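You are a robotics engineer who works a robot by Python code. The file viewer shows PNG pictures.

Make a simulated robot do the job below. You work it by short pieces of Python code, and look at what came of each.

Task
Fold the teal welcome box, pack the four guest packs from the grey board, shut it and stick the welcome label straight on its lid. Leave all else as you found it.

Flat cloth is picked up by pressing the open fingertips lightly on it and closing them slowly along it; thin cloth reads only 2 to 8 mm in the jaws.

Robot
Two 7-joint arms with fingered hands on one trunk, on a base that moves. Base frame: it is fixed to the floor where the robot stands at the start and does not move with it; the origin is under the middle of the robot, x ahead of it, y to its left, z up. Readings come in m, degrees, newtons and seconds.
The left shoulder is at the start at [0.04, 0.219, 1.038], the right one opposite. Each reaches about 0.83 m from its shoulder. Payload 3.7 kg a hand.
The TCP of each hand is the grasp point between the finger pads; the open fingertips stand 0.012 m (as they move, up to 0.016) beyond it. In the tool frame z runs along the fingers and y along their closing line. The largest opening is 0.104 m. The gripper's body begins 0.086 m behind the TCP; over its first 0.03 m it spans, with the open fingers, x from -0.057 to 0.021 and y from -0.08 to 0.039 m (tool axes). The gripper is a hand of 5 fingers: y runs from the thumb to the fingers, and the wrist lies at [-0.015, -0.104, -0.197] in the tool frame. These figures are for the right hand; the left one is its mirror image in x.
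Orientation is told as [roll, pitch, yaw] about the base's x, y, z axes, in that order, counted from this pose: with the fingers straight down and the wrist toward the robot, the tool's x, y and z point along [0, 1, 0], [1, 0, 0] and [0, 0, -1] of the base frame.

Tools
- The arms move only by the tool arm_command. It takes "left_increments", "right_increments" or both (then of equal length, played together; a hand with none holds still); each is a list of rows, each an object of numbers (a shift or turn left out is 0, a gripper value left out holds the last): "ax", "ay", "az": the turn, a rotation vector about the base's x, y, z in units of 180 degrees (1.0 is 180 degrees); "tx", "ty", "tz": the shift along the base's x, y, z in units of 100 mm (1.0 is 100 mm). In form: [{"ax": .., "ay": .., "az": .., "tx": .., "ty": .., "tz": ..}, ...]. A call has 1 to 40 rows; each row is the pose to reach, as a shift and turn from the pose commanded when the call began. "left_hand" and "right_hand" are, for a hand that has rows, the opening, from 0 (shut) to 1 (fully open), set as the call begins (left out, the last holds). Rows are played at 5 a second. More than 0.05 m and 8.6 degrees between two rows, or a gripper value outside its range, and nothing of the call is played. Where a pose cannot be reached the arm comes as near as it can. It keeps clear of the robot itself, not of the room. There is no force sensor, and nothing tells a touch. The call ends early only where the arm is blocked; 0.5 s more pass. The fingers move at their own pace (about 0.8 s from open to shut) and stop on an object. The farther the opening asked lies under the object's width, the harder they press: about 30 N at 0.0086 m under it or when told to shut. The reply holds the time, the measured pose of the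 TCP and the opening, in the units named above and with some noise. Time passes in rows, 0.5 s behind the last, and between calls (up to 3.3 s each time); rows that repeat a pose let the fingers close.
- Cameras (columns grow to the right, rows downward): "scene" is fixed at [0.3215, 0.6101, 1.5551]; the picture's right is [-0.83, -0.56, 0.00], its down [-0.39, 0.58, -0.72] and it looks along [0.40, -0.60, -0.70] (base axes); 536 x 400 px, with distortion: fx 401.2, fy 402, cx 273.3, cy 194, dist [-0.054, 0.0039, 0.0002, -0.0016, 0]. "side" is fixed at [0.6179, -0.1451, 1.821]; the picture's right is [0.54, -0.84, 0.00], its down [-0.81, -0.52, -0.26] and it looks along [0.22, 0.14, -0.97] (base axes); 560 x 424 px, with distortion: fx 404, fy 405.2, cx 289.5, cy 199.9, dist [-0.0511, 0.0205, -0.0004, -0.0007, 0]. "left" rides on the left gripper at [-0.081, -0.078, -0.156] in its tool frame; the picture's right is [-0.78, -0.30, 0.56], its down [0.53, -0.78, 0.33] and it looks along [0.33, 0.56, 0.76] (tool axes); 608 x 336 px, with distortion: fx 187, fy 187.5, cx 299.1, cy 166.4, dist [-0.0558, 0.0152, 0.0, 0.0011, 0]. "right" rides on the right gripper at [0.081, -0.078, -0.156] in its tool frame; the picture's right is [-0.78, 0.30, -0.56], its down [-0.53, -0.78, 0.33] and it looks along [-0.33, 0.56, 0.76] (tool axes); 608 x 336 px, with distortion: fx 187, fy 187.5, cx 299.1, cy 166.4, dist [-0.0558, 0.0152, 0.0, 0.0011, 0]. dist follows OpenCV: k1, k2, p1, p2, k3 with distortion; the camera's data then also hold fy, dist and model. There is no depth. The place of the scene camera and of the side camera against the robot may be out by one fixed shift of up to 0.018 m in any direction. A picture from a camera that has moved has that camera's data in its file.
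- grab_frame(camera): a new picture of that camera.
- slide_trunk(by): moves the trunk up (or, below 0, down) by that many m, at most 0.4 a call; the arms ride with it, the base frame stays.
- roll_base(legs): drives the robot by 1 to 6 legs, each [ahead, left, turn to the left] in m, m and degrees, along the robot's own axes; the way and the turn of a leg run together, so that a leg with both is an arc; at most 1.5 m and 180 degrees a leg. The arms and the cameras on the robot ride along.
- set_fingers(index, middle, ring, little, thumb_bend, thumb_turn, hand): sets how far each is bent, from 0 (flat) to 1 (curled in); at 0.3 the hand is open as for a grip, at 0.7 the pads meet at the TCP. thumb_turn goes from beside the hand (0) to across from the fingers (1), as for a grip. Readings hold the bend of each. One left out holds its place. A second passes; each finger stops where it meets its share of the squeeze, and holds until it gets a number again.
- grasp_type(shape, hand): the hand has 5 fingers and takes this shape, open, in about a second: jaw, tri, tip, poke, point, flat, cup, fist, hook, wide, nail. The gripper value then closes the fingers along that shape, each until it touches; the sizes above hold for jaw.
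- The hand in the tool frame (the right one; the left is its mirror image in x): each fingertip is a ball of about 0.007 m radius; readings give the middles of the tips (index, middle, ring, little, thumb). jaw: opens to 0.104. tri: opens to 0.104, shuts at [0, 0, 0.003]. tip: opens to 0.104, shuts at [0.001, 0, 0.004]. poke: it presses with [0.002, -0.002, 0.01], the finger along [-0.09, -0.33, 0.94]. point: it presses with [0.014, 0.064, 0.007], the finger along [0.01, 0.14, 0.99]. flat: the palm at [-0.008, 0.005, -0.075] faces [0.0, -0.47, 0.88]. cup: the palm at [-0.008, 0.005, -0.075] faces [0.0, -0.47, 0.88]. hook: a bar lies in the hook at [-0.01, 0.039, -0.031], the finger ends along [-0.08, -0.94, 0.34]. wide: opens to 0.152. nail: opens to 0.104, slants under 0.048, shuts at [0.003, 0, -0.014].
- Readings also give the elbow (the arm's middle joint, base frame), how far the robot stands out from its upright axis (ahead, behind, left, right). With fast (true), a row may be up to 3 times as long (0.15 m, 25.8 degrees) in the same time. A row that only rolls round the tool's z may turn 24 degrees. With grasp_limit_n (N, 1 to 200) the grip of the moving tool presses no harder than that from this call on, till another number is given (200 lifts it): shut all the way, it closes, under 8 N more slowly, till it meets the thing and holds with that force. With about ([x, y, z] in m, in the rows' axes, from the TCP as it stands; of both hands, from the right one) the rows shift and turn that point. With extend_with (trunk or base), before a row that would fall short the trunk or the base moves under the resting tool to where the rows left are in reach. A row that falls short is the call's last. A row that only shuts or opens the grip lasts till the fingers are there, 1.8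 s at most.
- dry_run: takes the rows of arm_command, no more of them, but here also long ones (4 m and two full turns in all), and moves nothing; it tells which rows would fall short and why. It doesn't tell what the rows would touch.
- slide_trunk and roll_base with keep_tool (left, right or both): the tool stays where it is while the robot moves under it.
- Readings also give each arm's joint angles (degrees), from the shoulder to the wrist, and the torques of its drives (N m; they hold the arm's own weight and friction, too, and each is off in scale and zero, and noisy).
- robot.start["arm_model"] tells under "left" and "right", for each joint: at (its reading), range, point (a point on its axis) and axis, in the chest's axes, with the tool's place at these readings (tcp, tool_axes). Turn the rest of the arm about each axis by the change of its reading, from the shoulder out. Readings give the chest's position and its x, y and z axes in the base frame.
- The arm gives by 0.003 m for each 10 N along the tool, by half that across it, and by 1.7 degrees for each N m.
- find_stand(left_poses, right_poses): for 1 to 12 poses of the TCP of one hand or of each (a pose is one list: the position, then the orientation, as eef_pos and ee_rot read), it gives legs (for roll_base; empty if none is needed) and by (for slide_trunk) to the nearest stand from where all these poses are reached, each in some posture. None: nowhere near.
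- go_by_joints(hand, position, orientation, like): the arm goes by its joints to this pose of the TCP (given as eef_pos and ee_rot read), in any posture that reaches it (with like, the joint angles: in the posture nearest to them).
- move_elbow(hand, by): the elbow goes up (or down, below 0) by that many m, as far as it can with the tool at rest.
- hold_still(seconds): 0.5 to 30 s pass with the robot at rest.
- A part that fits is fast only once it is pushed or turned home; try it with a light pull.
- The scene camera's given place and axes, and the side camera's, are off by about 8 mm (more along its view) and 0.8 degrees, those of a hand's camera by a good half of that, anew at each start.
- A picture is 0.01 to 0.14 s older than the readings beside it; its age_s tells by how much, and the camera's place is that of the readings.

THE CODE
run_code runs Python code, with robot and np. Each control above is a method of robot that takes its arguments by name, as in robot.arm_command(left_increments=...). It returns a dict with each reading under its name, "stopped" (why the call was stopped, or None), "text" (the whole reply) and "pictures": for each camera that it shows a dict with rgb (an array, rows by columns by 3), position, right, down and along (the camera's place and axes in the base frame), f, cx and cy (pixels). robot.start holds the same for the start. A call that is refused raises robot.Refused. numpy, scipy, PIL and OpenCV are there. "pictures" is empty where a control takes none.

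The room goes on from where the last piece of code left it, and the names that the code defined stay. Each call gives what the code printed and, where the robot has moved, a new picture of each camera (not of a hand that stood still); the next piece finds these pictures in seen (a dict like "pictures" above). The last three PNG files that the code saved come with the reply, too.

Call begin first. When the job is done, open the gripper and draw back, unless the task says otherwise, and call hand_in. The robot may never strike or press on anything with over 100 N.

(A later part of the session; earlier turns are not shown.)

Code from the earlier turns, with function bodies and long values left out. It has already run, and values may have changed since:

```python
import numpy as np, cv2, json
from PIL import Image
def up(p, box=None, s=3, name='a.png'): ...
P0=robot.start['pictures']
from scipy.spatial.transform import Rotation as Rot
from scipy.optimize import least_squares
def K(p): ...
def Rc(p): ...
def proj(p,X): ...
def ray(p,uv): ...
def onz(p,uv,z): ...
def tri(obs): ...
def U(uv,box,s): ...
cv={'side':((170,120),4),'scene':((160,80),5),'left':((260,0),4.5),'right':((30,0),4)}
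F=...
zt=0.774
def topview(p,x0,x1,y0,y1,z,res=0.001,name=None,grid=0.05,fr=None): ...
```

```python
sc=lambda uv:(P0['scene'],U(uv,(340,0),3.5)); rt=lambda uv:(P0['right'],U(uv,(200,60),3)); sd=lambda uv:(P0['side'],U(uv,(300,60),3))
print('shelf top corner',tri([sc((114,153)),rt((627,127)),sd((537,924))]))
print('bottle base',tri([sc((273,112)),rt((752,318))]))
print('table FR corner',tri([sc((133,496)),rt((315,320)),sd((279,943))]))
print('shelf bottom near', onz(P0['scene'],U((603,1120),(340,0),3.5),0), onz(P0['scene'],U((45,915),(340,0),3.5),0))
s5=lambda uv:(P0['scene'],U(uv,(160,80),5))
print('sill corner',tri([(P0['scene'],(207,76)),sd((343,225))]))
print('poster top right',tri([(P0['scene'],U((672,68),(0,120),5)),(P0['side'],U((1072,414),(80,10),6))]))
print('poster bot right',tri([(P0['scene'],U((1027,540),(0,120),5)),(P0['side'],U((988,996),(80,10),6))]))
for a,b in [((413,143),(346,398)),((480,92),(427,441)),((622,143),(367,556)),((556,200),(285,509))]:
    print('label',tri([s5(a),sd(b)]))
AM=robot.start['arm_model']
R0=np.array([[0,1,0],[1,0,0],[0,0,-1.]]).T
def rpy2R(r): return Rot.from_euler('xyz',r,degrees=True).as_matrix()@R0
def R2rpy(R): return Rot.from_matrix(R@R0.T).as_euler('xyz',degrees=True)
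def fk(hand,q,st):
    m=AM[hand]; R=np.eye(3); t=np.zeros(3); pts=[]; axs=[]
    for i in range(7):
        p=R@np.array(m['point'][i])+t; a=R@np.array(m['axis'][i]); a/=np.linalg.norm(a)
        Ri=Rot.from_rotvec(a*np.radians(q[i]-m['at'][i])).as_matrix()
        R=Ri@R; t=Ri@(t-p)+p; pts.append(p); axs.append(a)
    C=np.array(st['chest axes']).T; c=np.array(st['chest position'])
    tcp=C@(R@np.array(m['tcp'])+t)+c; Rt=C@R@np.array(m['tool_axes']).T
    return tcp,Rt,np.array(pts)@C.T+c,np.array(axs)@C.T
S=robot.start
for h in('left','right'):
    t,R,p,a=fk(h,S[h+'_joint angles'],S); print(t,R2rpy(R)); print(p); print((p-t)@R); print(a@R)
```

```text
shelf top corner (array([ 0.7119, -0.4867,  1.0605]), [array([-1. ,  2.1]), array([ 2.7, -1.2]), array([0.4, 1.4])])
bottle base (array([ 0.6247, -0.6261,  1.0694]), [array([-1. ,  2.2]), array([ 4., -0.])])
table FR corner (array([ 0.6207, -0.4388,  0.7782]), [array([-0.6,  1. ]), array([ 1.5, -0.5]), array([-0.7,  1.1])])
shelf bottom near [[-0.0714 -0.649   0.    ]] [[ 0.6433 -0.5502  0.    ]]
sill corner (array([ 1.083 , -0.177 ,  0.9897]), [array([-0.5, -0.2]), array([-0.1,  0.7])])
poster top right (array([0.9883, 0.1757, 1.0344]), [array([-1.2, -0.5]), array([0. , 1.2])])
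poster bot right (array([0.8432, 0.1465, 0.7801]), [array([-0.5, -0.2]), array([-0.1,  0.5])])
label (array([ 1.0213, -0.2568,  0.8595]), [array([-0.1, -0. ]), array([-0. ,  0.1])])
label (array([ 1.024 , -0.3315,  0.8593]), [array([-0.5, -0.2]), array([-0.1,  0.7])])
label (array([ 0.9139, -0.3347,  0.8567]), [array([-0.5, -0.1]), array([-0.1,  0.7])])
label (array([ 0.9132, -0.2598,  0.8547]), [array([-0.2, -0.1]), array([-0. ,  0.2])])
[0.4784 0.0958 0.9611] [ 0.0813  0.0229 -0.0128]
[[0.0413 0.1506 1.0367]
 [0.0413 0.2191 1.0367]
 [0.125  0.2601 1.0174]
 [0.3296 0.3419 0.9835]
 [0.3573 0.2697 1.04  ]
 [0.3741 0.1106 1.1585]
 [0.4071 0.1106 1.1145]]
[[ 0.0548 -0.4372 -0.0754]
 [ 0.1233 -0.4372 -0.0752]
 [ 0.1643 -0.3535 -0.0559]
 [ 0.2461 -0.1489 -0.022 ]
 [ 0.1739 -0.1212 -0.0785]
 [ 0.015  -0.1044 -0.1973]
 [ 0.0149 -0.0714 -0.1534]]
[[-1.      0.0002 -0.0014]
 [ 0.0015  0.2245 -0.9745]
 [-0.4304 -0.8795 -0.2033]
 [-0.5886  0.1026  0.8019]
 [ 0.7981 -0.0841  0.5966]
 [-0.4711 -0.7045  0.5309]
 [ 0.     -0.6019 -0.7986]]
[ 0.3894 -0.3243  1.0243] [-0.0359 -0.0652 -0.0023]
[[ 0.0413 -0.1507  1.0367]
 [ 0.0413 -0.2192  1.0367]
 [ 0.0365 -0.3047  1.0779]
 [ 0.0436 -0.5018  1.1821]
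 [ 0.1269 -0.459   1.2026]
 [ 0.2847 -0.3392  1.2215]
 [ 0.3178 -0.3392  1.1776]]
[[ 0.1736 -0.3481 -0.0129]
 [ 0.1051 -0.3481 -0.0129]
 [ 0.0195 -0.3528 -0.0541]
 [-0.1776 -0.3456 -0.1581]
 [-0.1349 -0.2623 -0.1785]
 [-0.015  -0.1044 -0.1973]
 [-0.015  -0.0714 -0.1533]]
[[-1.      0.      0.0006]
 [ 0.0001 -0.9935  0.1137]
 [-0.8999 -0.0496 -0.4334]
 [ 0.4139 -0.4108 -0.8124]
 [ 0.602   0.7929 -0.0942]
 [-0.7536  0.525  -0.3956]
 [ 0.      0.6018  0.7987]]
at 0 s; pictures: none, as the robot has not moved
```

```python
from scipy.spatial.transform import Slerp
ST={'s':robot.start}; CMD={}; LOG=[]
def meas(h,s=None):
    s=s or ST['s']; return np.array(s[h+'_eef_pos'],float), rpy2R(s[h+'_ee_rot'])
def sync(hs=('left','right')):
    for h in hs: CMD[h]=meas(h)
def keep(r):
    ST['s']=r
    if r.get('stopped'): print('STOPPED:',r['stopped'])
    return r
def show(hs=('left','right')):
    s=ST['s']
    for h in hs:
        p,R=meas(h); e=p-CMD[h][0]; ea=np.degrees(Rot.from_matrix(R@CMD[h][1].T).as_rotvec())
        print(h,p,np.round(s[h+'_ee_rot'],1),'err mm',np.round(e*1000,1),'deg',np.round(ea,1),'open',s[h+'_opening'],'\n   q',s[h+'_joint angles'],'elbow',s[h+'_elbow'])
def slerp(R0_,R1_,t): return Rot.from_rotvec(Rot.from_matrix(R1_@R0_.T).as_rotvec()*t).as_matrix()@R0_
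def mkrow(h,p,R):
    p0,Rr=CMD[h]; d=(np.array(p)-p0)*10; a=Rot.from_matrix(R@Rr.T).as_rotvec()/np.pi
    return dict(tx=float(d[0]),ty=float(d[1]),tz=float(d[2]),ax=float(a[0]),ay=float(a[1]),az=float(a[2]))
def densify(wp,step,astep):
    hs=list(wp); n=len(wp[hs[0]]); out={h:[] for h in hs}; prev={h:CMD[h] for h in hs}
    for i in range(n):
        k=1
        for h in hs:
            p,R=wp[h][i]
            k=max(k,int(np.ceil(np.linalg.norm(np.array(p)-prev[h][0])/step-1e-6)),int(np.ceil(np.degrees(Rot.from_matrix(R@prev[h][1].T).magnitude())/astep-1e-6)))
        for j in range(1,k+1):
            for h in hs:
                p,R=wp[h][i]; out[h].append((prev[h][0]+(np.array(p)-prev[h][0])*j/k, slerp(prev[h][1],R,j/k)))
        for h in hs: prev[h]=(np.array(wp[h][i][0],float),wp[h][i][1])
    return out
def go(left=None,right=None,step=0.025,astep=6,lh=None,rh=None,quiet=False,**kw):
    wp={h:(w if isinstance(w,list) else [w]) for h,w in(('left',left),('right',right)) if w is not None}
    D=densify(wp,step,astep); n=len(D[list(D)[0]]); r=None
    for a in range(0,n,40):
        args=dict(kw)
        for h in D: args[h+'_increments']=[mkrow(h,*x) for x in D[h][a:a+40]]
        if a==0:
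            if lh is not None: args['left_hand']=lh
            if rh is not None: args['right_hand']=rh
        r=keep(robot.arm_command(**args))
        for h in D: CMD[h]=D[h][min(a+40,n)-1]
        bad=r.get('stopped') or any(np.linalg.norm(meas(h)[0]-CMD[h][0])>0.012 for h in D)
        if bad:
            print('!! off target'); print(r['text'][:600]); show(list(D)); sync(list(D)); raise RuntimeError('move fell short')
    if not quiet: show(list(D))
    return r
def dry(left=None,right=None,step=0.045,astep=8):
    wp={h:(w if isinstance(w,list) else [w]) for h,w in(('left',left),('right',right)) if w is not None}
    D=densify(wp,step,astep)
    r=robot.dry_run(**{h+'_increments':[mkrow(h,*x) for x in D[h][:40]] for h in D}); print(r['text']); return r
def grab(c):
    r=robot.grab_frame(camera=c); return r['pictures'][c]
sync()
r=keep(robot.slide_trunk(by=0.15)); sync(); print(r['text'])
```

```text
time: 2.4
left_eef_pos: [0.4778, 0.094, 1.1115]
left_ee_rot: [0.1, 0.1, 0.1]
left_opening: 0.1037
left_shape: jaw
left_bend: [0.3, 0.3, 0.3, 0.3, 0.3, 0.97]
left_fingertips: [[-0.0063, 0.0574, 0.003], [0.011, 0.059, 0.0038], [0.0271, 0.0595, -0.0004], [0.0423, 0.0571, -0.0184], [-0.0006, -0.0582, 0.0018]]
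left_joint angles: [77.2, 25.4, -49.3, 112.9, 51.1, -115.4, 62.0]
left_joint torques: [12.96, 0.9, 4.52, 1.18, -0.49, 0.51, -0.09]
left_elbow: [0.3311, 0.3413, 1.1359]
right_eef_pos: [0.3892, -0.3251, 1.1732]
right_ee_rot: [0.1, 0.2, 0.0]
right_opening: 0.1037
right_shape: jaw
right_bend: [0.3, 0.3, 0.3, 0.3, 0.3, 0.97]
right_fingertips: [[0.0056, 0.0585, 0.0034], [-0.0112, 0.059, 0.0042], [-0.028, 0.0596, 0.0003], [-0.0424, 0.0573, -0.0188], [-0.0007, -0.0583, 0.0016]]
right_joint angles: [6.7, 116.0, 18.6, 122.6, 102.3, -66.5, 41.1]
right_joint torques: [5.82, 12.76, 5.68, -4.42, -0.38, 0.45, -0.18]
right_elbow: [0.0426, -0.4998, 1.3305]
trunk travel left (down, up): [-0.425, 0.046]
robot x, y, heading: [0.0038, -0.0007, -0.0]
stands out: [0.554, 0.328, 0.414, 0.582]
chest position: [0.0022, -0.0017, 1.1857]
chest axes: [[1.0, 0.0, -0.0016], [0.0, 1.0, 0.0012], [0.0016, -0.0012, 1.0]]
at 2 s; pictures: scene, right, left, side
```

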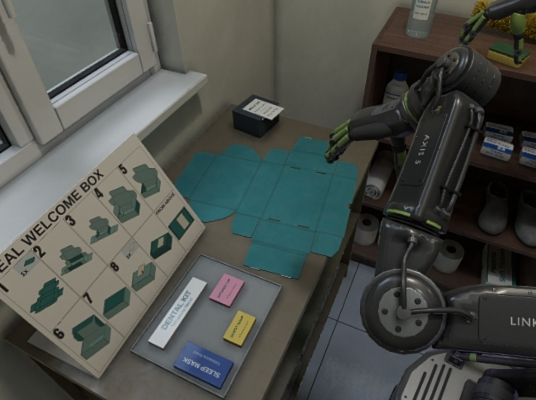

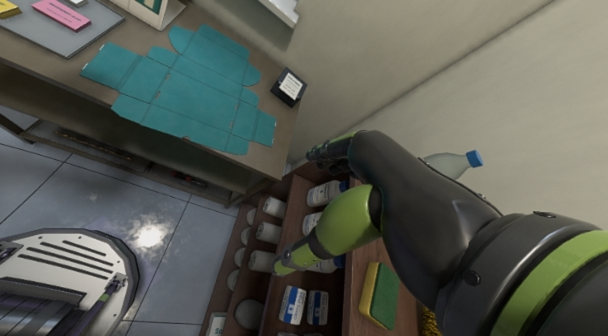

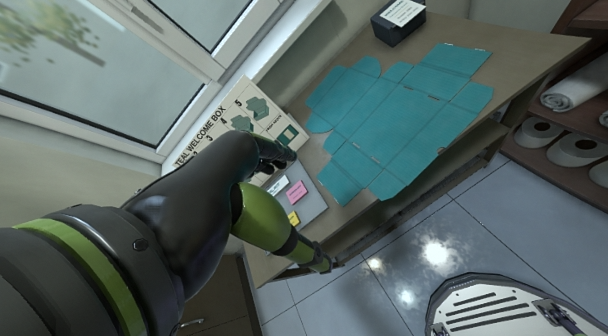

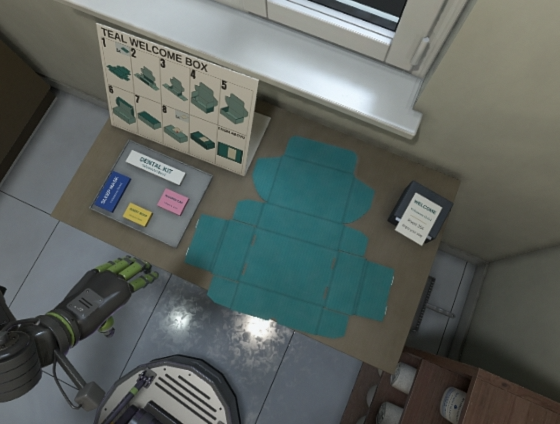

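```python
HD={}
for b in [0,0.1,0.2,0.3,0.4,0.5,0.6,0.7,0.8,0.9,1.0]:
    r=keep(robot.set_fingers(index=b,middle=b,ring=b,little=b,thumb_bend=0.0,thumb_turn=0.0,hand='right'))
    HD[('f',b)]=(r['right_bend'],np.array(r['right_fingertips'])); print(b,r['right_bend'],np.array(r['right_fingertips']).round(4).tolist())
r=keep(robot.set_fingers(index=0,middle=0,ring=0,little=0,hand='right'))
for tt in [0,0.33,0.66,0.97]:
  for b in [0,0.15,0.3,0.5,0.7,1.0]:
    r=keep(robot.set_fingers(thumb_bend=b,thumb_turn=tt,hand='right'))
    HD[('t',tt,b)]=(r['right_bend'],np.array(r['right_fingertips'])); print(tt,b,r['right_bend'][4:],r['right_fingertips'][4])
for sh in ['tri','tip','poke','point','flat','cup','fist','hook','wide','nail','jaw']:
    r=keep(robot.grasp_type(shape=sh,hand='right')); print(sh,r['right_opening'],r['right_bend'],r['right_fingertips'])
```

```text
0 [0.08, 0.0, 0.0, 0.05, 0.03, 0.39] [[0.0108, 0.0871, -0.0139], [-0.0113, 0.1055, -0.0187], [-0.0326, 0.0969, -0.024], [-0.0519, 0.0724, -0.0323], [0.0831, -0.0689, -0.0426]]
0.1 [0.11, 0.1, 0.1, 0.08, 0.03, 0.05] [[0.0103, 0.0851, -0.0129], [-0.0112, 0.0926, -0.0075], [-0.0306, 0.0876, -0.0126], [-0.0506, 0.0703, -0.03], [0.1073, -0.0473, -0.0846]]
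0.2 [0.2, 0.2, 0.2, 0.2, 0.0, 0.05] [[0.0078, 0.0729, -0.004], [-0.0108, 0.0752, 0.0], [-0.0293, 0.0738, -0.0047], [-0.0455, 0.0628, -0.0233], [0.1066, -0.0478, -0.0901]]
0.3 [0.3, 0.3, 0.3, 0.3, 0.0, 0.05] [[0.0059, 0.059, 0.0034], [-0.0111, 0.0591, 0.0037], [-0.0283, 0.0599, 0.0004], [-0.0443, 0.0568, -0.0187], [0.1066, -0.0478, -0.0901]]
0.4 [0.3, 0.4, 0.4, 0.39, 0.0, 0.05] [[0.0059, 0.059, 0.0034], [-0.0111, 0.0459, 0.0041], [-0.0278, 0.0471, 0.0], [-0.0424, 0.0477, -0.0156], [0.1066, -0.0478, -0.0901]]
0.5 [0.41, 0.49, 0.5, 0.4, 0.0, 0.05] [[0.0067, 0.0433, 0.0066], [-0.0104, 0.033, 0.0041], [-0.0284, 0.0341, 0.0003], [-0.0455, 0.0463, -0.0138], [0.1066, -0.0478, -0.0901]]
0.6 [0.6, 0.6, 0.6, 0.46, 0.0, 0.05] [[0.0057, 0.019, 0.0042], [-0.0113, 0.0203, 0.004], [-0.0284, 0.0209, -0.0001], [-0.0462, 0.039, -0.0108], [0.1066, -0.0478, -0.0901]]
0.7 [0.7, 0.7, 0.7, 0.54, 0.0, 0.05] [[0.0062, 0.0067, 0.0043], [-0.0107, 0.0068, 0.0037], [-0.0265, 0.008, 0.0001], [-0.0426, 0.0242, -0.0097], [0.1066, -0.0478, -0.0901]]
0.8 [0.78, 0.8, 0.8, 0.62, 0.0, 0.05] [[0.0048, -0.0091, -0.0093], [-0.0103, -0.0096, -0.016], [-0.0255, -0.0109, -0.0183], [-0.0412, 0.0154, -0.0088], [0.1066, -0.0478, -0.0901]]
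0.9 [0.86, 0.9, 0.9, 0.69, 0.0, 0.05] [[0.0044, -0.0177, -0.0282], [-0.0087, -0.0137, -0.0395], [-0.0236, -0.0173, -0.0443], [-0.0407, 0.0075, -0.01], [0.1066, -0.0478, -0.0901]]
1.0 [0.94, 1.0, 1.0, 0.71, 0.0, 0.05] [[0.004, -0.0125, -0.0476], [-0.0089, -0.0078, -0.057], [-0.025, -0.0094, -0.0637], [-0.0399, 0.0018, -0.011], [0.1066, -0.0478, -0.0901]]
0 0 [0.0, 0.05] [0.1066, -0.0478, -0.0901]
0 0.15 [0.14, 0.04] [0.1075, -0.0401, -0.0867]
0 0.3 [0.35, 0.04] [0.1085, -0.029, -0.0794]
0 0.5 [0.39, 0.1] [0.1005, -0.0049, -0.074]
0 0.7 [0.33, 0.12] [0.0935, 0.0153, -0.0659]
0 1.0 [1.0, 0.26] [0.0501, 0.0428, -0.0508]
0.33 0 [0.05, 0.28] [0.0895, -0.0628, -0.0465]
0.33 0.15 [0.21, 0.38] [0.089, -0.0604, -0.0447]
0.33 0.3 [0.32, 0.29] [0.089, -0.0479, -0.0379]
0.33 0.5 [0.45, 0.3] [0.0836, -0.0256, -0.0321]
0.33 0.7 [0.72, 0.29] [0.0742, -0.0013, -0.0259]
0.33 1.0 [1.0, 0.28] [0.0362, 0.0376, -0.0419]
0.66 0 [0.04, 0.38] [0.0789, -0.0683, -0.0353]
0.66 0.15 [0.24, 0.64] [0.0526, -0.0709, -0.0136]
0.66 0.3 [0.31, 0.65] [0.051, -0.06, -0.0084]
0.66 0.5 [0.32, 0.74] [0.0488, -0.0476, -0.0047]
0.66 0.7 [0.77, 0.58] [0.0428, -0.0141, -0.0013]
0.66 1.0 [1.0, 0.26] [0.0297, 0.0361, -0.0373]
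0.97 0 [0.05, 0.34] [0.0798, -0.0671, -0.0368]
0.97 0.15 [0.22, 0.93] [0.0091, -0.0731, -0.0044]
0.97 0.3 [0.31, 0.95] [0.0054, -0.0591, 0.0019]
0.97 0.5 [0.32, 1.0] [0.0022, -0.0463, 0.0035]
0.97 0.7 [0.32, 1.0] [0.0025, -0.0163, 0.0056]
0.97 1.0 [0.82, 0.79] [0.0083, 0.0186, -0.0058]
tri 0.0973 [0.3, 0.29, 0.93, 0.93, 0.33, 0.96] [[0.0087, 0.0591, 0.0022], [-0.0093, 0.0598, 0.0041], [-0.0261, -0.006, -0.0512], [-0.0395, -0.0091, -0.0578], [0.0011, -0.0558, 0.003]]
tip 0.0989 [0.3, 0.9, 0.95, 0.96, 0.34, 0.97] [[0.0003, 0.0582, 0.0017], [-0.0094, -0.0044, -0.0419], [-0.0252, -0.0077, -0.0556], [-0.0367, -0.0083, -0.0617], [0.0002, -0.0596, 0.0024]]
poke 0.0001 [0.68, 0.9, 0.92, 0.93, 1.0, 0.95] [[0.0019, 0.0054, 0.0051], [-0.0095, -0.0038, -0.0434], [-0.025, -0.0065, -0.0493], [-0.0382, -0.0085, -0.0566], [0.0099, 0.0011, -0.0385]]
point 0.0001 [0.28, 0.96, 0.98, 0.97, 1.0, 0.59] [[0.0132, 0.0646, 0.0003], [-0.0105, -0.0078, -0.0526], [-0.0248, -0.0099, -0.0597], [-0.0381, -0.0104, -0.0627], [0.0185, 0.0326, -0.0273]]
flat 0.0001 [0.03, 0.04, 0.04, 0.15, 0.33, 0.09] [[0.0111, 0.0931, -0.0204], [-0.0106, 0.1024, -0.015], [-0.0325, 0.0932, -0.0192], [-0.0558, 0.0663, -0.0285], [0.0414, 0.0563, -0.0477]]
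cup 0.0592 [0.0, 0.0, 0.0, 0.0, 0.33, 0.14] [[0.0186, 0.0979, -0.027], [-0.0106, 0.1099, -0.024], [-0.0376, 0.1009, -0.0284], [-0.064, 0.075, -0.0388], [0.0516, 0.0423, -0.0362]]
fist 0.0 [0.99, 0.98, 0.98, 0.96, 0.88, 0.64] [[0.005, -0.0061, -0.0562], [-0.0097, -0.0085, -0.0555], [-0.0245, -0.0099, -0.059], [-0.0372, -0.0102, -0.0604], [0.0204, 0.0203, -0.0188]]
hook 0.04 [0.58, 0.51, 0.55, 0.64, 0.74, 0.14] [[0.007, 0.0337, -0.0164], [-0.0105, 0.0384, -0.0097], [-0.0281, 0.034, -0.0142], [-0.0463, 0.0236, -0.029], [0.0483, 0.0501, -0.0423]]
wide 0.1275 [0.17, 0.18, 0.17, 0.02, 0.0, 0.79] [[0.0051, 0.0802, -0.0132], [-0.0113, 0.0801, -0.0115], [-0.0283, 0.0792, -0.0143], [-0.0456, 0.0746, -0.0352], [0.0064, -0.0793, -0.0099]]
nail 0.0962 [0.31, 0.92, 0.93, 0.92, 0.3, 0.96] [[0.0003, 0.0586, 0.002], [-0.0095, -0.0027, -0.0455], [-0.0256, -0.0059, -0.0519], [-0.0377, -0.0085, -0.0543], [0.0014, -0.0602, 0.002]]
jaw 0.0993 [0.31, 0.35, 0.36, 0.41, 0.3, 0.98] [[0.0057, 0.0573, 0.0033], [-0.0114, 0.0521, 0.0044], [-0.0284, 0.0519, 0.0024], [-0.0427, 0.048, -0.015], [-0.0006, -0.0586, 0.0019]]
at 57 s; pictures: scene, right, side
```

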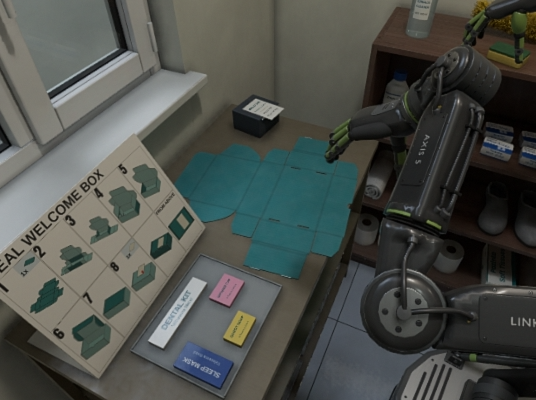

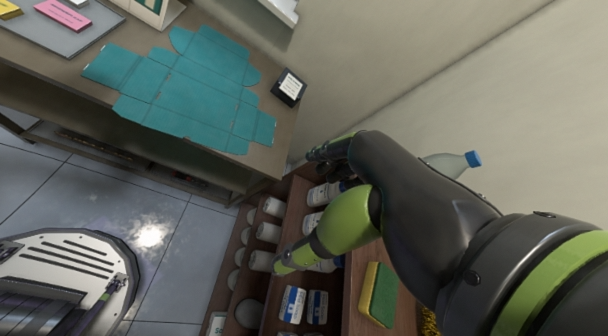

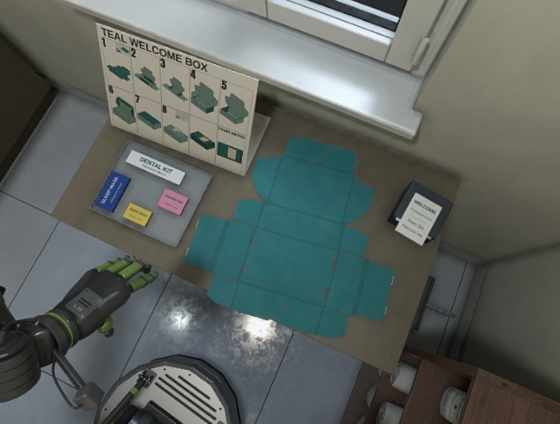

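```python
def ik(h,p,R,q0,st=None,w=0.002,qref=None):
    st=st or ST['s']; rg=np.array(AM[h]['range']); qref=np.array(q0 if qref is None else qref,float)
    def f(q):
        t,Rt,_,_=fk(h,q,st)
        return np.r_[(t-p)*100,Rot.from_matrix(Rt@R.T).as_rotvec()*20,(q-qref)*w]
    s=least_squares(f,np.clip(q0,rg[:,0]+1.01,rg[:,1]-1.01),bounds=(rg[:,0]+1,rg[:,1]-1))
    t,Rt,pts,_=fk(h,s.x,st)
    return s.x,np.linalg.norm(t-p),np.degrees(Rot.from_matrix(Rt@R.T).magnitude()),pts[3]
for h,sg in(('left',1),('right',-1)):
  for rpy in([0,0,-30*sg],[0,-25,-30*sg],[0,0,0],[0,-25,-60*sg],[0,0,-90*sg]):
    for qr in([40,30,0,100,0,-40,0],[40,60,0,100,60,-60,30]):
        q,e,ea,el=ik(h,np.array([0.50,0.14*sg,1.0]),rpy2R(rpy),qr); print(h,rpy,q.round(0),round(e,4),round(ea,1),el)
```

```text
left [0, 0, -30] [  42.   19.  -18.  112.   39. -105.    6.] 0.0 0.0 [0.2589 0.3142 0.9753]
left [0, 0, -30] [ 53.  36. -38. 112.  54. -90.  20.] 0.0 0.0 [0.26   0.3959 1.0388]
left [0, -25, -30] [ 25.  30. -15. 125.  40. -72.   8.] 0.0 0.0 [0.1744 0.3745 0.9434]
left [0, -25, -30] [ 31.  44. -28. 125.  41. -62.  21.] 0.0 0.0 [0.1787 0.4324 0.9954]
left [0, 0, 0] [  43.   14.  -24.  115.   17. -114.   30.] 0.0 0.0 [0.2646 0.289  0.9713]
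left [0, 0, 0] [  53.   30.  -41.  115.   34. -106.   49.] 0.0 0.0 [0.2763 0.364  1.0293]
left [0, -25, -60] [ 30.  27.  -7. 107.  74. -80. -31.] 0.0 0.0 [0.202  0.3613 0.9521]
left [0, -25, -60] [ 34.  40. -20. 107.  82. -66. -27.] 0.0 0.0 [0.1951 0.4182 0.9925]
left [0, 0, -90] [  52.   17.  -15.   86.   69. -114.  -50.] 0.0 0.0 [0.294  0.3047 1.0137]
left [0, 0, -90] [  57.   28.  -31.   86.   83. -101.  -47.] 0.0 0.0 [0.2903 0.3582 1.0464]
right [0, 0, 30] [  42.   18.  -18.  112.   39. -105.    6.] 0.0 0.0 [ 0.2592 -0.3143  0.9752]
right [0, 0, 30] [ 53.  36. -38. 112.  54. -90.  20.] 0.0 0.0 [ 0.2605 -0.3962  1.0387]
right [0, -25, 30] [ 25.  30. -15. 125.  39. -72.   8.] 0.0 0.0 [ 0.1748 -0.3746  0.9431]
right [0, -25, 30] [ 32.  44. -28. 125.  41. -62.  21.] 0.0 0.0 [ 0.1793 -0.4327  0.995 ]
right [0, 0, 0] [  43.   14.  -24.  115.   17. -114.   30.] 0.0 0.0 [ 0.2648 -0.2895  0.9715]
right [0, 0, 0] [  53.   29.  -41.  115.   34. -106.   49.] 0.0 0.0 [ 0.2767 -0.3642  1.0292]
right [0, -25, 60] [ 31.  27.  -7. 107.  74. -80. -30.] 0.0 0.0 [ 0.2022 -0.3621  0.9521]
right [0, -25, 60] [ 34.  40. -20. 107.  82. -66. -27.] 0.0 0.0 [ 0.1955 -0.4189  0.9925]
right [0, 0, 90] [  52.   17.  -15.   86.   69. -113.  -50.] 0.0 0.0 [ 0.2941 -0.3051  1.0137]
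right [0, 0, 90] [  57.   28.  -31.   86.   83. -101.  -47.] 0.0 0.0 [ 0.2905 -0.3586  1.0465]
at 57 s; pictures: none, as the robot has not moved
```

```python
def gj(h,p,R,like=None):
    kw=dict(hand=h,position=[float(x) for x in p],orientation=[float(x) for x in R2rpy(R)])
    if like is not None: kw['like']=[float(x) for x in like]
    r=keep(robot.go_by_joints(**kw)); CMD[h]=(np.array(p,float),R); show([h]); return r
gj('left',[0.48,0.17,1.06],rpy2R([0,-25,-30]),[35,32,-20,125,40,-70,10])
gj('right',[0.48,-0.17,1.06],rpy2R([0,-25,30]),[35,32,-20,125,40,-70,10])
print(ST['s']['stands out'])
```

```text
left [0.4806 0.1699 1.0581] [  0.3 -24.9 -30.4] err mm [ 0.6 -0.1 -1.9] deg [ 0.3 -0.1 -0.3] open 0.1037 
   q [46.5, 61.1, -36.9, 129.3, 53.8, -56.8, 30.1] elbow [0.1699, 0.4921, 1.0863]
right [ 0.4795 -0.1706  1.06  ] [  0.2 -24.9  29.9] err mm [-0.5 -0.6  0. ] deg [ 0.1  0.2 -0. ] open 0.0984 
   q [54.1, 65.0, -46.4, 129.5, 53.8, -52.7, 34.7] elbow [0.1715, -0.5022, 1.1121]
[0.553, 0.327, 0.567, 0.575]
at 62 s; pictures: scene, right, left, side
```

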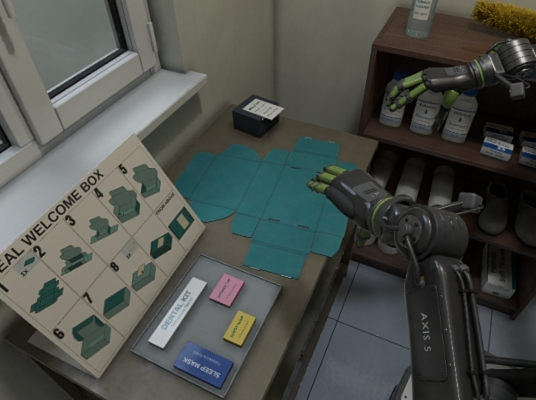

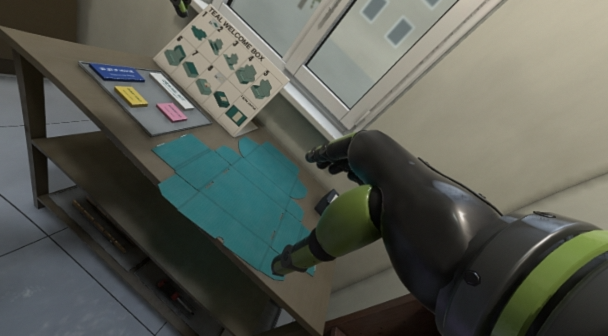

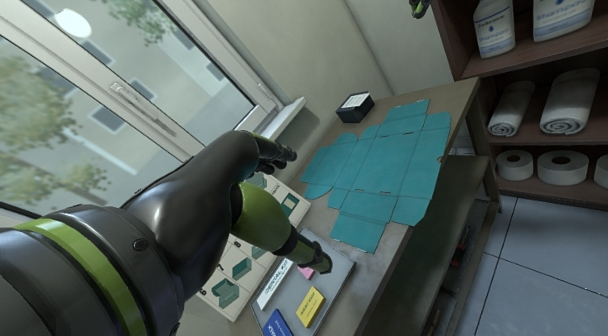

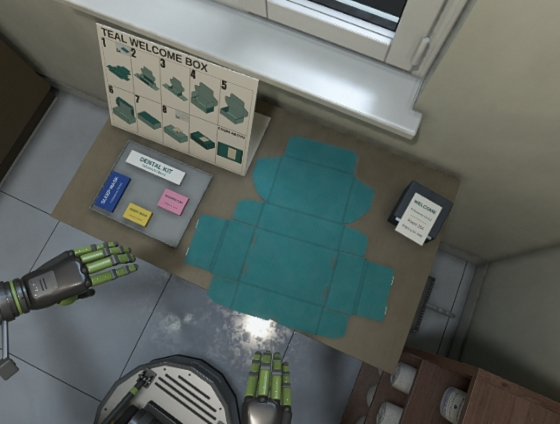

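```python
r=keep(robot.move_elbow(hand='right',by=-0.12)); show(['right']); print(r['stands out'])
r=keep(robot.move_elbow(hand='left',by=-0.10)); show(['left']); print(r['stands out'])
r=dry(right=([0.58,-0.1,0.95],rpy2R([0,-10,30]))); print(r.keys())
def shelfgap(e):  # horizontal gap from elbow housing to the shelf's front plane
    return (e[1]-(-0.487-(0.712-e[0])*0.183))*0.984-0.075
print(shelfgap(ST['s']['right_elbow']))
```

```text
right [ 0.4797 -0.1704  1.0602] [ -0.1 -24.8  30.1] err mm [-0.3 -0.4  0.2] deg [-0.2  0.1  0.1] open 0.0984 
   q [32.0, 41.6, -13.1, 129.6, 51.0, -75.3, 15.3] elbow [0.1844, -0.4288, 0.995]
[0.552, 0.326, 0.568, 0.503]
left [0.4807 0.1694 1.0592] [ -0.1 -24.9 -30.3] err mm [ 0.7 -0.6 -0.8] deg [-0.   0.1 -0.3] open 0.1037 
   q [31.1, 38.9, -11.1, 129.3, 50.4, -77.1, 13.1] elbow [0.1867, 0.4157, 0.9871]
[0.553, 0.326, 0.491, 0.504]
every row is in reach
right fingertips at the last pose, as now bent (base frame): [[0.626, -0.066, 0.957], [0.636, -0.08, 0.956], [0.645, -0.094, 0.96], [0.644, -0.111, 0.976], [0.53, -0.129, 0.938]]
dict_keys(['stopped', 'text', 'every row is in reach', 'right fingertips at the last pose, as now bent (base frame)', 'pictures'])
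0.07983446639999998
at 65 s; pictures: scene, side
```

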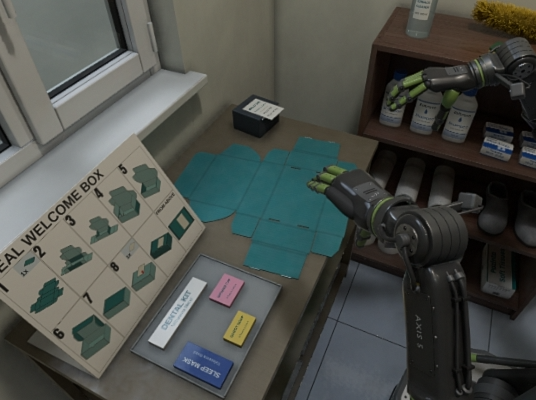

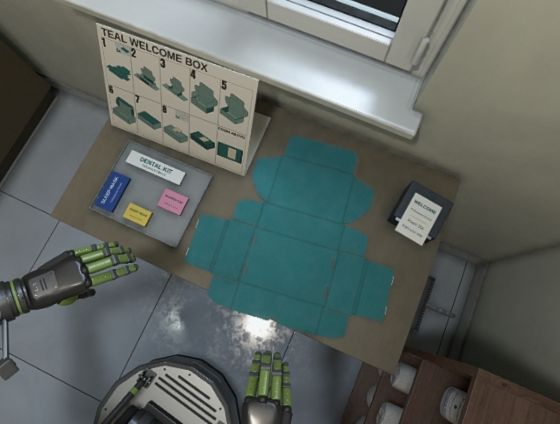

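```python
r=keep(robot.roll_base(legs=[[0.15,0.0,0]])); sync(); show(); print(r['robot x, y, heading'],r['chest position'],r['stands out'], shelfgap(r['right_elbow']))
```

```text
left [0.6278 0.1704 1.0587] [  0.1 -24.9 -30.3] err mm [0. 0. 0.] deg [0. 0. 0.] open 0.1037 
   q [31.2, 39.1, -11.4, 129.4, 50.3, -77.1, 13.2] elbow [0.3331, 0.4151, 0.9883]
right [ 0.627  -0.1708  1.0602] [ -0.1 -24.9  30.1] err mm [0. 0. 0.] deg [0. 0. 0.] open 0.0984 
   q [32.0, 41.7, -13.1, 129.7, 51.0, -75.2, 15.3] elbow [0.3286, -0.4257, 0.9972]
[0.148, 0.0026, 0.1] [0.1495, -0.0003, 1.1866] [0.553, 0.326, 0.492, 0.504] 0.054358804799999924
at 67 s; pictures: scene, right, left, side
```

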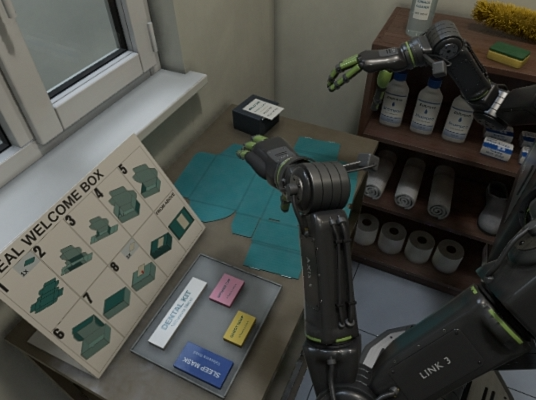

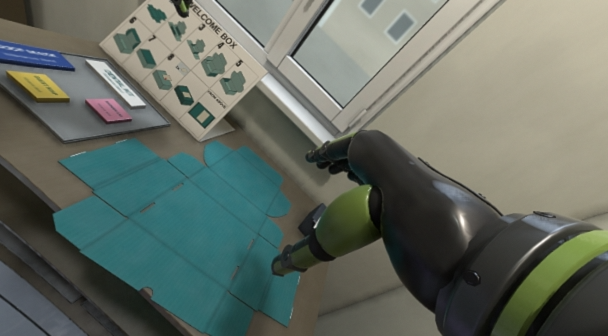

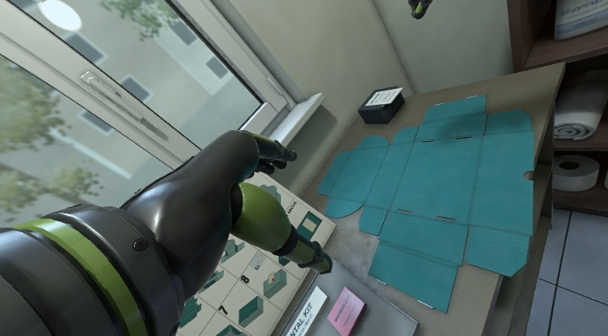

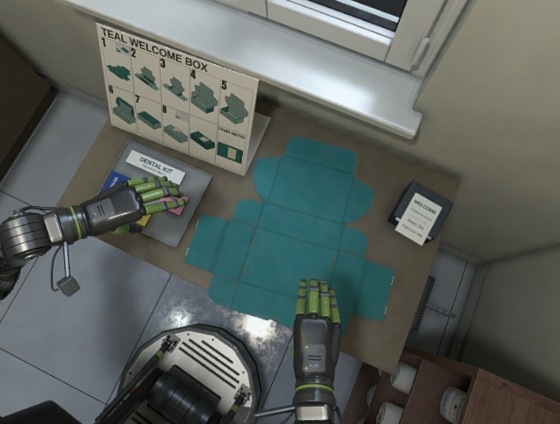

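```python
CAL=[]
def snap(cams=('left','right','scene','side'),tag=None):
    d={c:grab(c) for c in cams}; 
    CAL.append((tag,d,{h:CMD[h] for h in CMD},ST['s'])); return d
def show(hs=('left','right')):
    s=ST['s']
    for h in hs:
        p,R=meas(h); e=p-CMD[h][0]; ea=np.degrees(Rot.from_matrix(R@CMD[h][1].T).as_rotvec())
        print(h,p,np.round(s[h+'_ee_rot'],1),'err mm',np.round(e*1000,1),'deg',np.round(ea,1),'open',s[h+'_opening'],'\n   q',s[h+'_joint angles'],'elbow',s[h+'_elbow'],('gap %.3f'%shelfgap(s[h+'_elbow']) if h=='right' else ''))
snap(tag='c0')
r=go(right=([0.68,-0.15,0.98],rpy2R([0,-10,20])),left=([0.66,0.17,0.98],rpy2R([0,-10,-20])),rh=1.0,lh=1.0)
print(r['pictures'].keys())
snap(tag='c1');
```

```text
left [0.6603 0.1678 0.98  ] [ -0.1  -9.8 -20.1] err mm [ 0.3 -2.2  0. ] deg [-0.   0.2 -0.1] open 0.1037 
   q [36.1, 33.1, -23.9, 117.9, 37.6, -85.6, 19.8] elbow [0.3578, 0.3854, 0.9835] 
right [ 0.6808 -0.1524  0.9799] [ 0.  -9.9 20. ] err mm [ 0.8 -2.4 -0.1] deg [-0.   0.1 -0. ] open 0.0984 
   q [40.1, 31.4, -28.5, 113.5, 36.1, -83.8, 21.1] elbow [0.3797, -0.3753, 0.9881] gap 0.095
dict_keys([])
at 69 s; pictures: scene, right, left, side
```

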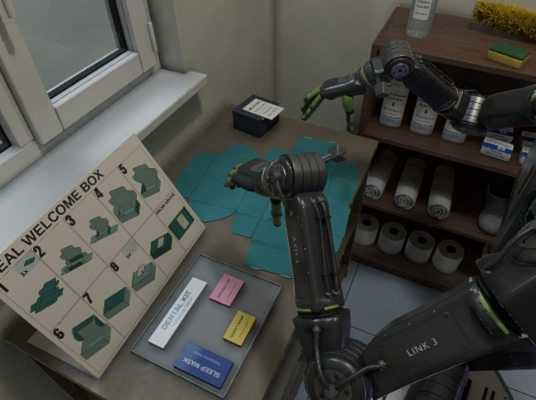

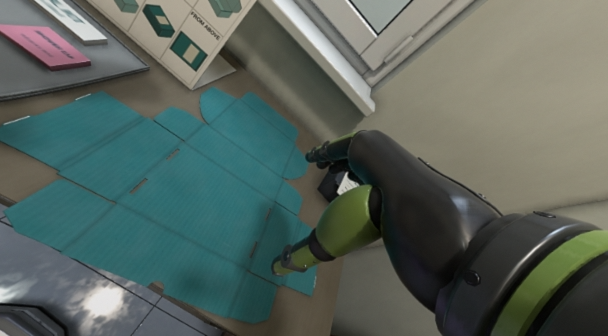

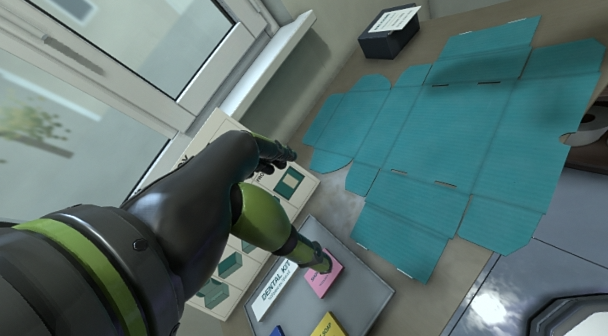

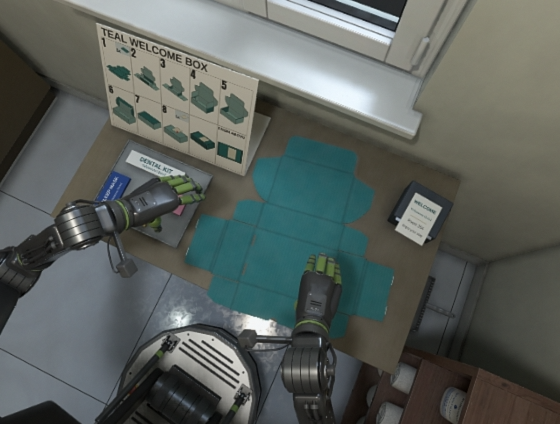

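```python
A=[]
for i in range(12):
    r=keep(robot.hold_still(seconds=0.5))
    A.append(np.r_[r['left_eef_pos'],r['left_ee_rot'],r['right_eef_pos'],r['right_ee_rot'],r['robot x, y, heading'],r['chest position'],r['right_joint torques'],r['right_joint angles']])
A=np.array(A); print(A.mean(0)); print(A.std(0)); print(r['right_fingertips'],r['right_bend'])
rr=robot.grab_frame(camera='left'); print(rr.keys()); print(rr['text'])
for i in range(4):
    p=grab('left'); print(p['position'],p['along'])
```

```text
[  0.6602   0.168    0.9798  -0.1     -9.8    -20.1      0.6808  -0.1522   0.9799   0.     -10.      20.       0.1479   0.0026   0.1      0.1496  -0.0002
   1.1866  11.1042   3.5942   5.0025   1.8675  -0.3208   0.7258  -0.1325  40.1     31.4    -28.5    113.5     36.1    -83.8     21.2   ]
[0.     0.     0.     0.     0.     0.     0.     0.     0.     0.     0.     0.     0.     0.     0.     0.     0.     0.     0.1452 0.1139 0.141  0.1377
 0.024  0.0198 0.0252 0.     0.     0.     0.     0.     0.     0.    ]
[[0.0057, 0.0573, 0.0033], [-0.0109, 0.0585, 0.0035], [-0.0271, 0.0602, 0.0001], [-0.0416, 0.0543, -0.0176], [-0.0006, -0.0586, 0.0019]] [0.31, 0.3, 0.3, 0.33, 0.33, 0.97]
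dict_keys(['stopped', 'text', 'taken', 'pictures'])
taken
[0.5351 0.1273 1.1217] [ 0.7515  0.0799 -0.6549]
[0.5351 0.1273 1.1217] [ 0.7515  0.0799 -0.6549]
[0.5351 0.1273 1.1217] [ 0.7515  0.0799 -0.6549]
[0.5351 0.1273 1.1217] [ 0.7515  0.0799 -0.6549]
at 75 s; pictures: scene, side
```

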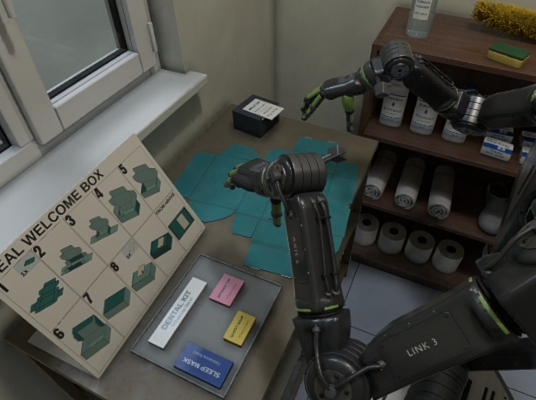

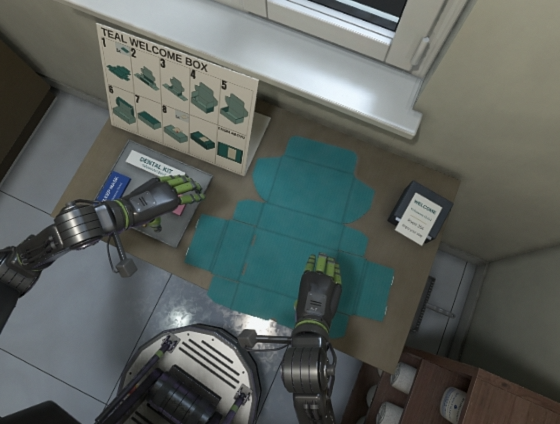

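```python
ERR={'left':[],'right':[]}
def note_err():
    for h in ERR:
        p,R=meas(h); ERR[h].append(np.r_[(p-CMD[h][0])*1000,np.degrees(Rot.from_matrix(R@CMD[h][1].T).as_rotvec())])
note_err()
seq=[(([0.66,0.15,0.92],[0,5,-5]),([0.72,-0.20,0.92],[0,5,10])),
     (([0.70,0.12,0.92],[15,-5,-35]),([0.66,-0.26,0.91],[-15,-15,10])),
     (([0.66,0.26,0.95],[15,-20,-10]),([0.74,-0.08,0.93],[-15,-5,40])),
     (([0.64,0.28,0.93],[0,0,20]),([0.74,-0.06,0.95],[0,-5,0])),
     (([0.74,0.06,0.93],[0,-5,-10]),([0.66,-0.28,0.96],[0,-20,-5])),
     ]
ims=[]
for i,(l,rr) in enumerate(seq):
    go(left=(l[0],rpy2R(l[1])),right=(rr[0],rpy2R(rr[1])),quiet=True); note_err()
    print(ST['s']['left_elbow'],ST['s']['right_elbow'],round(shelfgap(ST['s']['right_elbow']),3))
    d=snap(tag='c%d'%(i+2)); ims.append(np.hstack([d['left']['rgb'],d['right']['rgb']]))
    if shelfgap(ST['s']['right_elbow'])<0.03: break
Image.fromarray(np.vstack(ims)).save('a.png')
for h in ERR: print(np.array(ERR[h]).round(1))
```

```text
[0.387, 0.3369, 0.9731] [0.4037, -0.3583, 1.0024] 0.107
[0.3916, 0.3509, 0.9856] [0.295, -0.4307, 0.9777] 0.055
[0.2902, 0.4324, 0.9757] [0.4268, -0.3178, 1.0039] 0.143
[0.3307, 0.3944, 0.9663] [0.4421, -0.2669, 1.0023] 0.19
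[0.4271, 0.2723, 0.9917] [0.2848, -0.4538, 1.0011] 0.035
[[ 0.2 -2.  -0.2 -0.   0.2 -0.1]
 [ 2.1 -1.4  0.7  0.1 -0.1  0.1]
 [ 0.4 -1.7 -0.4  0.2 -0.  -0.1]
 [-1.2  1.5  1.8 -0.  -0.1 -0. ]
 [-0.5 -0.2  0.5 -0.4  0.1  0.2]
 [ 1.5 -1.6  0.4  0.3  0.   0.1]]
[[ 0.8 -2.2 -0.1 -0.   0.  -0. ]
 [-1.9  0.7 -0.6  0.1  0.3 -0.1]
 [ 1.8  1.4  1.9 -0.1  0.1 -0. ]
 [-1.1 -0.9  2.1 -0.2  0.1 -0.2]
 [ 0.7  2.1 -0.8 -0.2 -0.3 -0.2]
 [ 3.6  1.1 -1.8  0.2  0.4  0.3]]
at 86 s; pictures: scene, right, left, side, a.png
```

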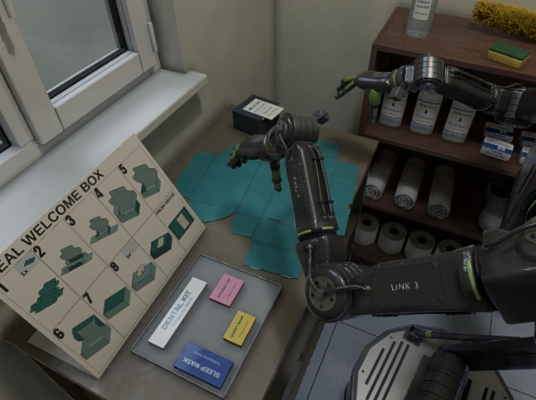

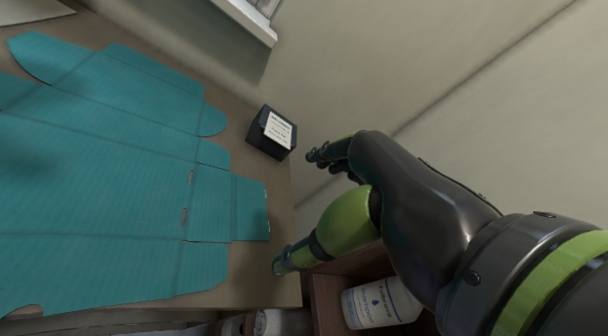

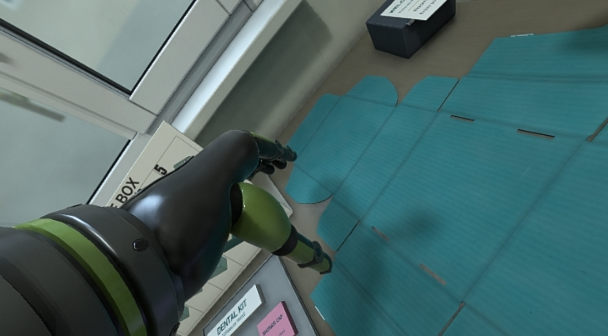

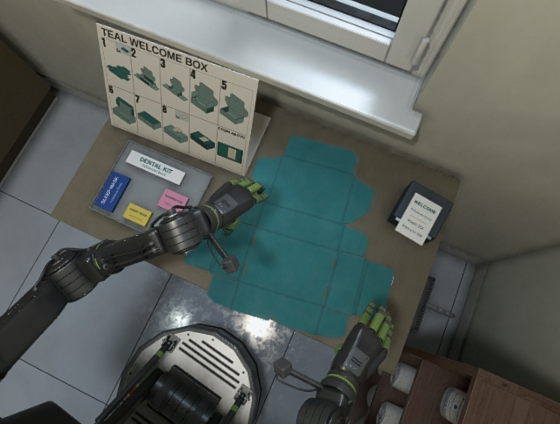

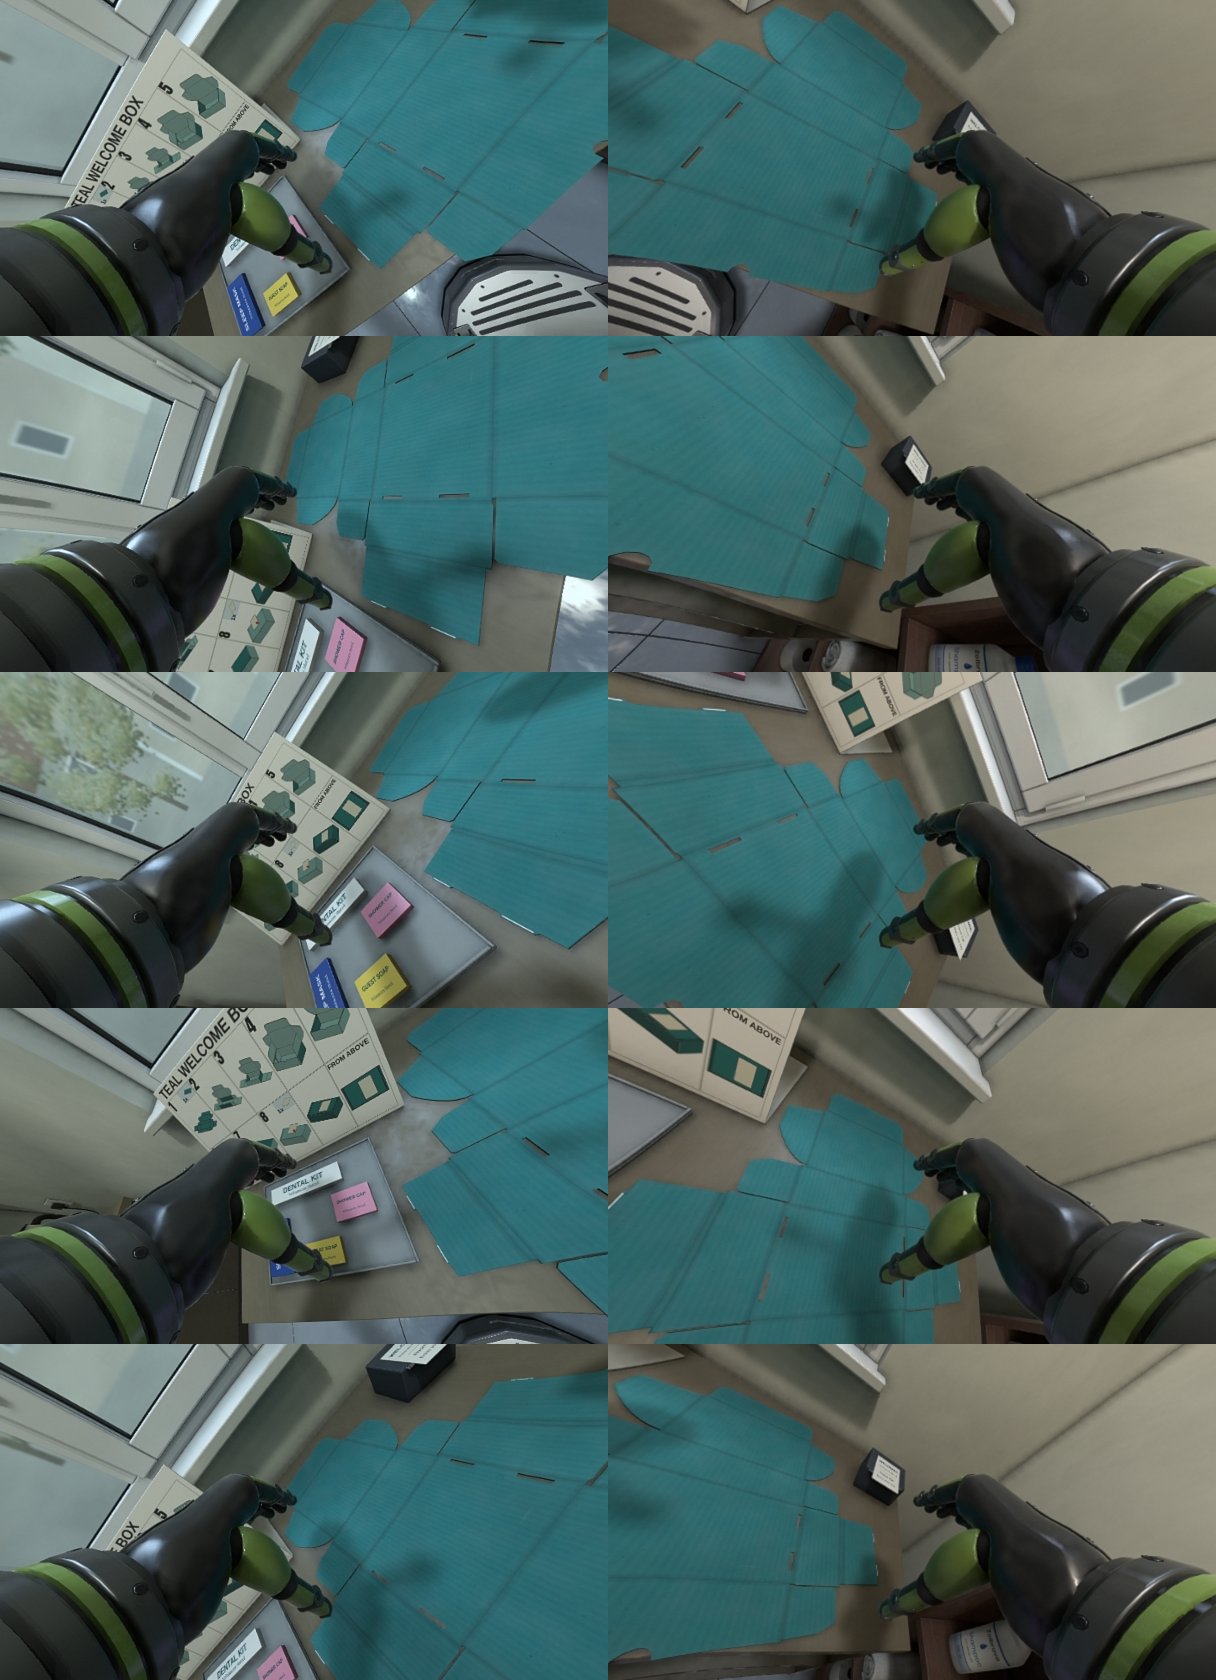

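```python
BOX={'c':np.array([0.706,-0.083]),'yaw':16.8,'z':0.772}
def Rz(a): return Rot.from_euler('z',a,degrees=True).as_matrix()
def Ry(a): return Rot.from_euler('y',a,degrees=True).as_matrix()
def Rx(a): return Rot.from_euler('x',a,degrees=True).as_matrix()
def b2w(P,B=None):
    B=B or BOX; return np.array(P,float)@Rz(B['yaw']).T+np.r_[B['c'],B['z']]
def w2b(P,B=None):
    B=B or BOX; return (np.array(P,float)-np.r_[B['c'],B['z']])@Rz(B['yaw'])
def bview(p,z=0,res=0.0005,rng=(-0.17,0.38,-0.29,0.29),name=None,grid=0.05): return topview(p,*rng,z,res,name,grid,fr=b2w)
bview(CAL[1][1]['left'],name='a.png'); bview(CAL[2][1]['right'],name='b.png'); bview(P0['side'],name='c.png');
```

```text
at 86 s; pictures: a.png, b.png, c.png
```

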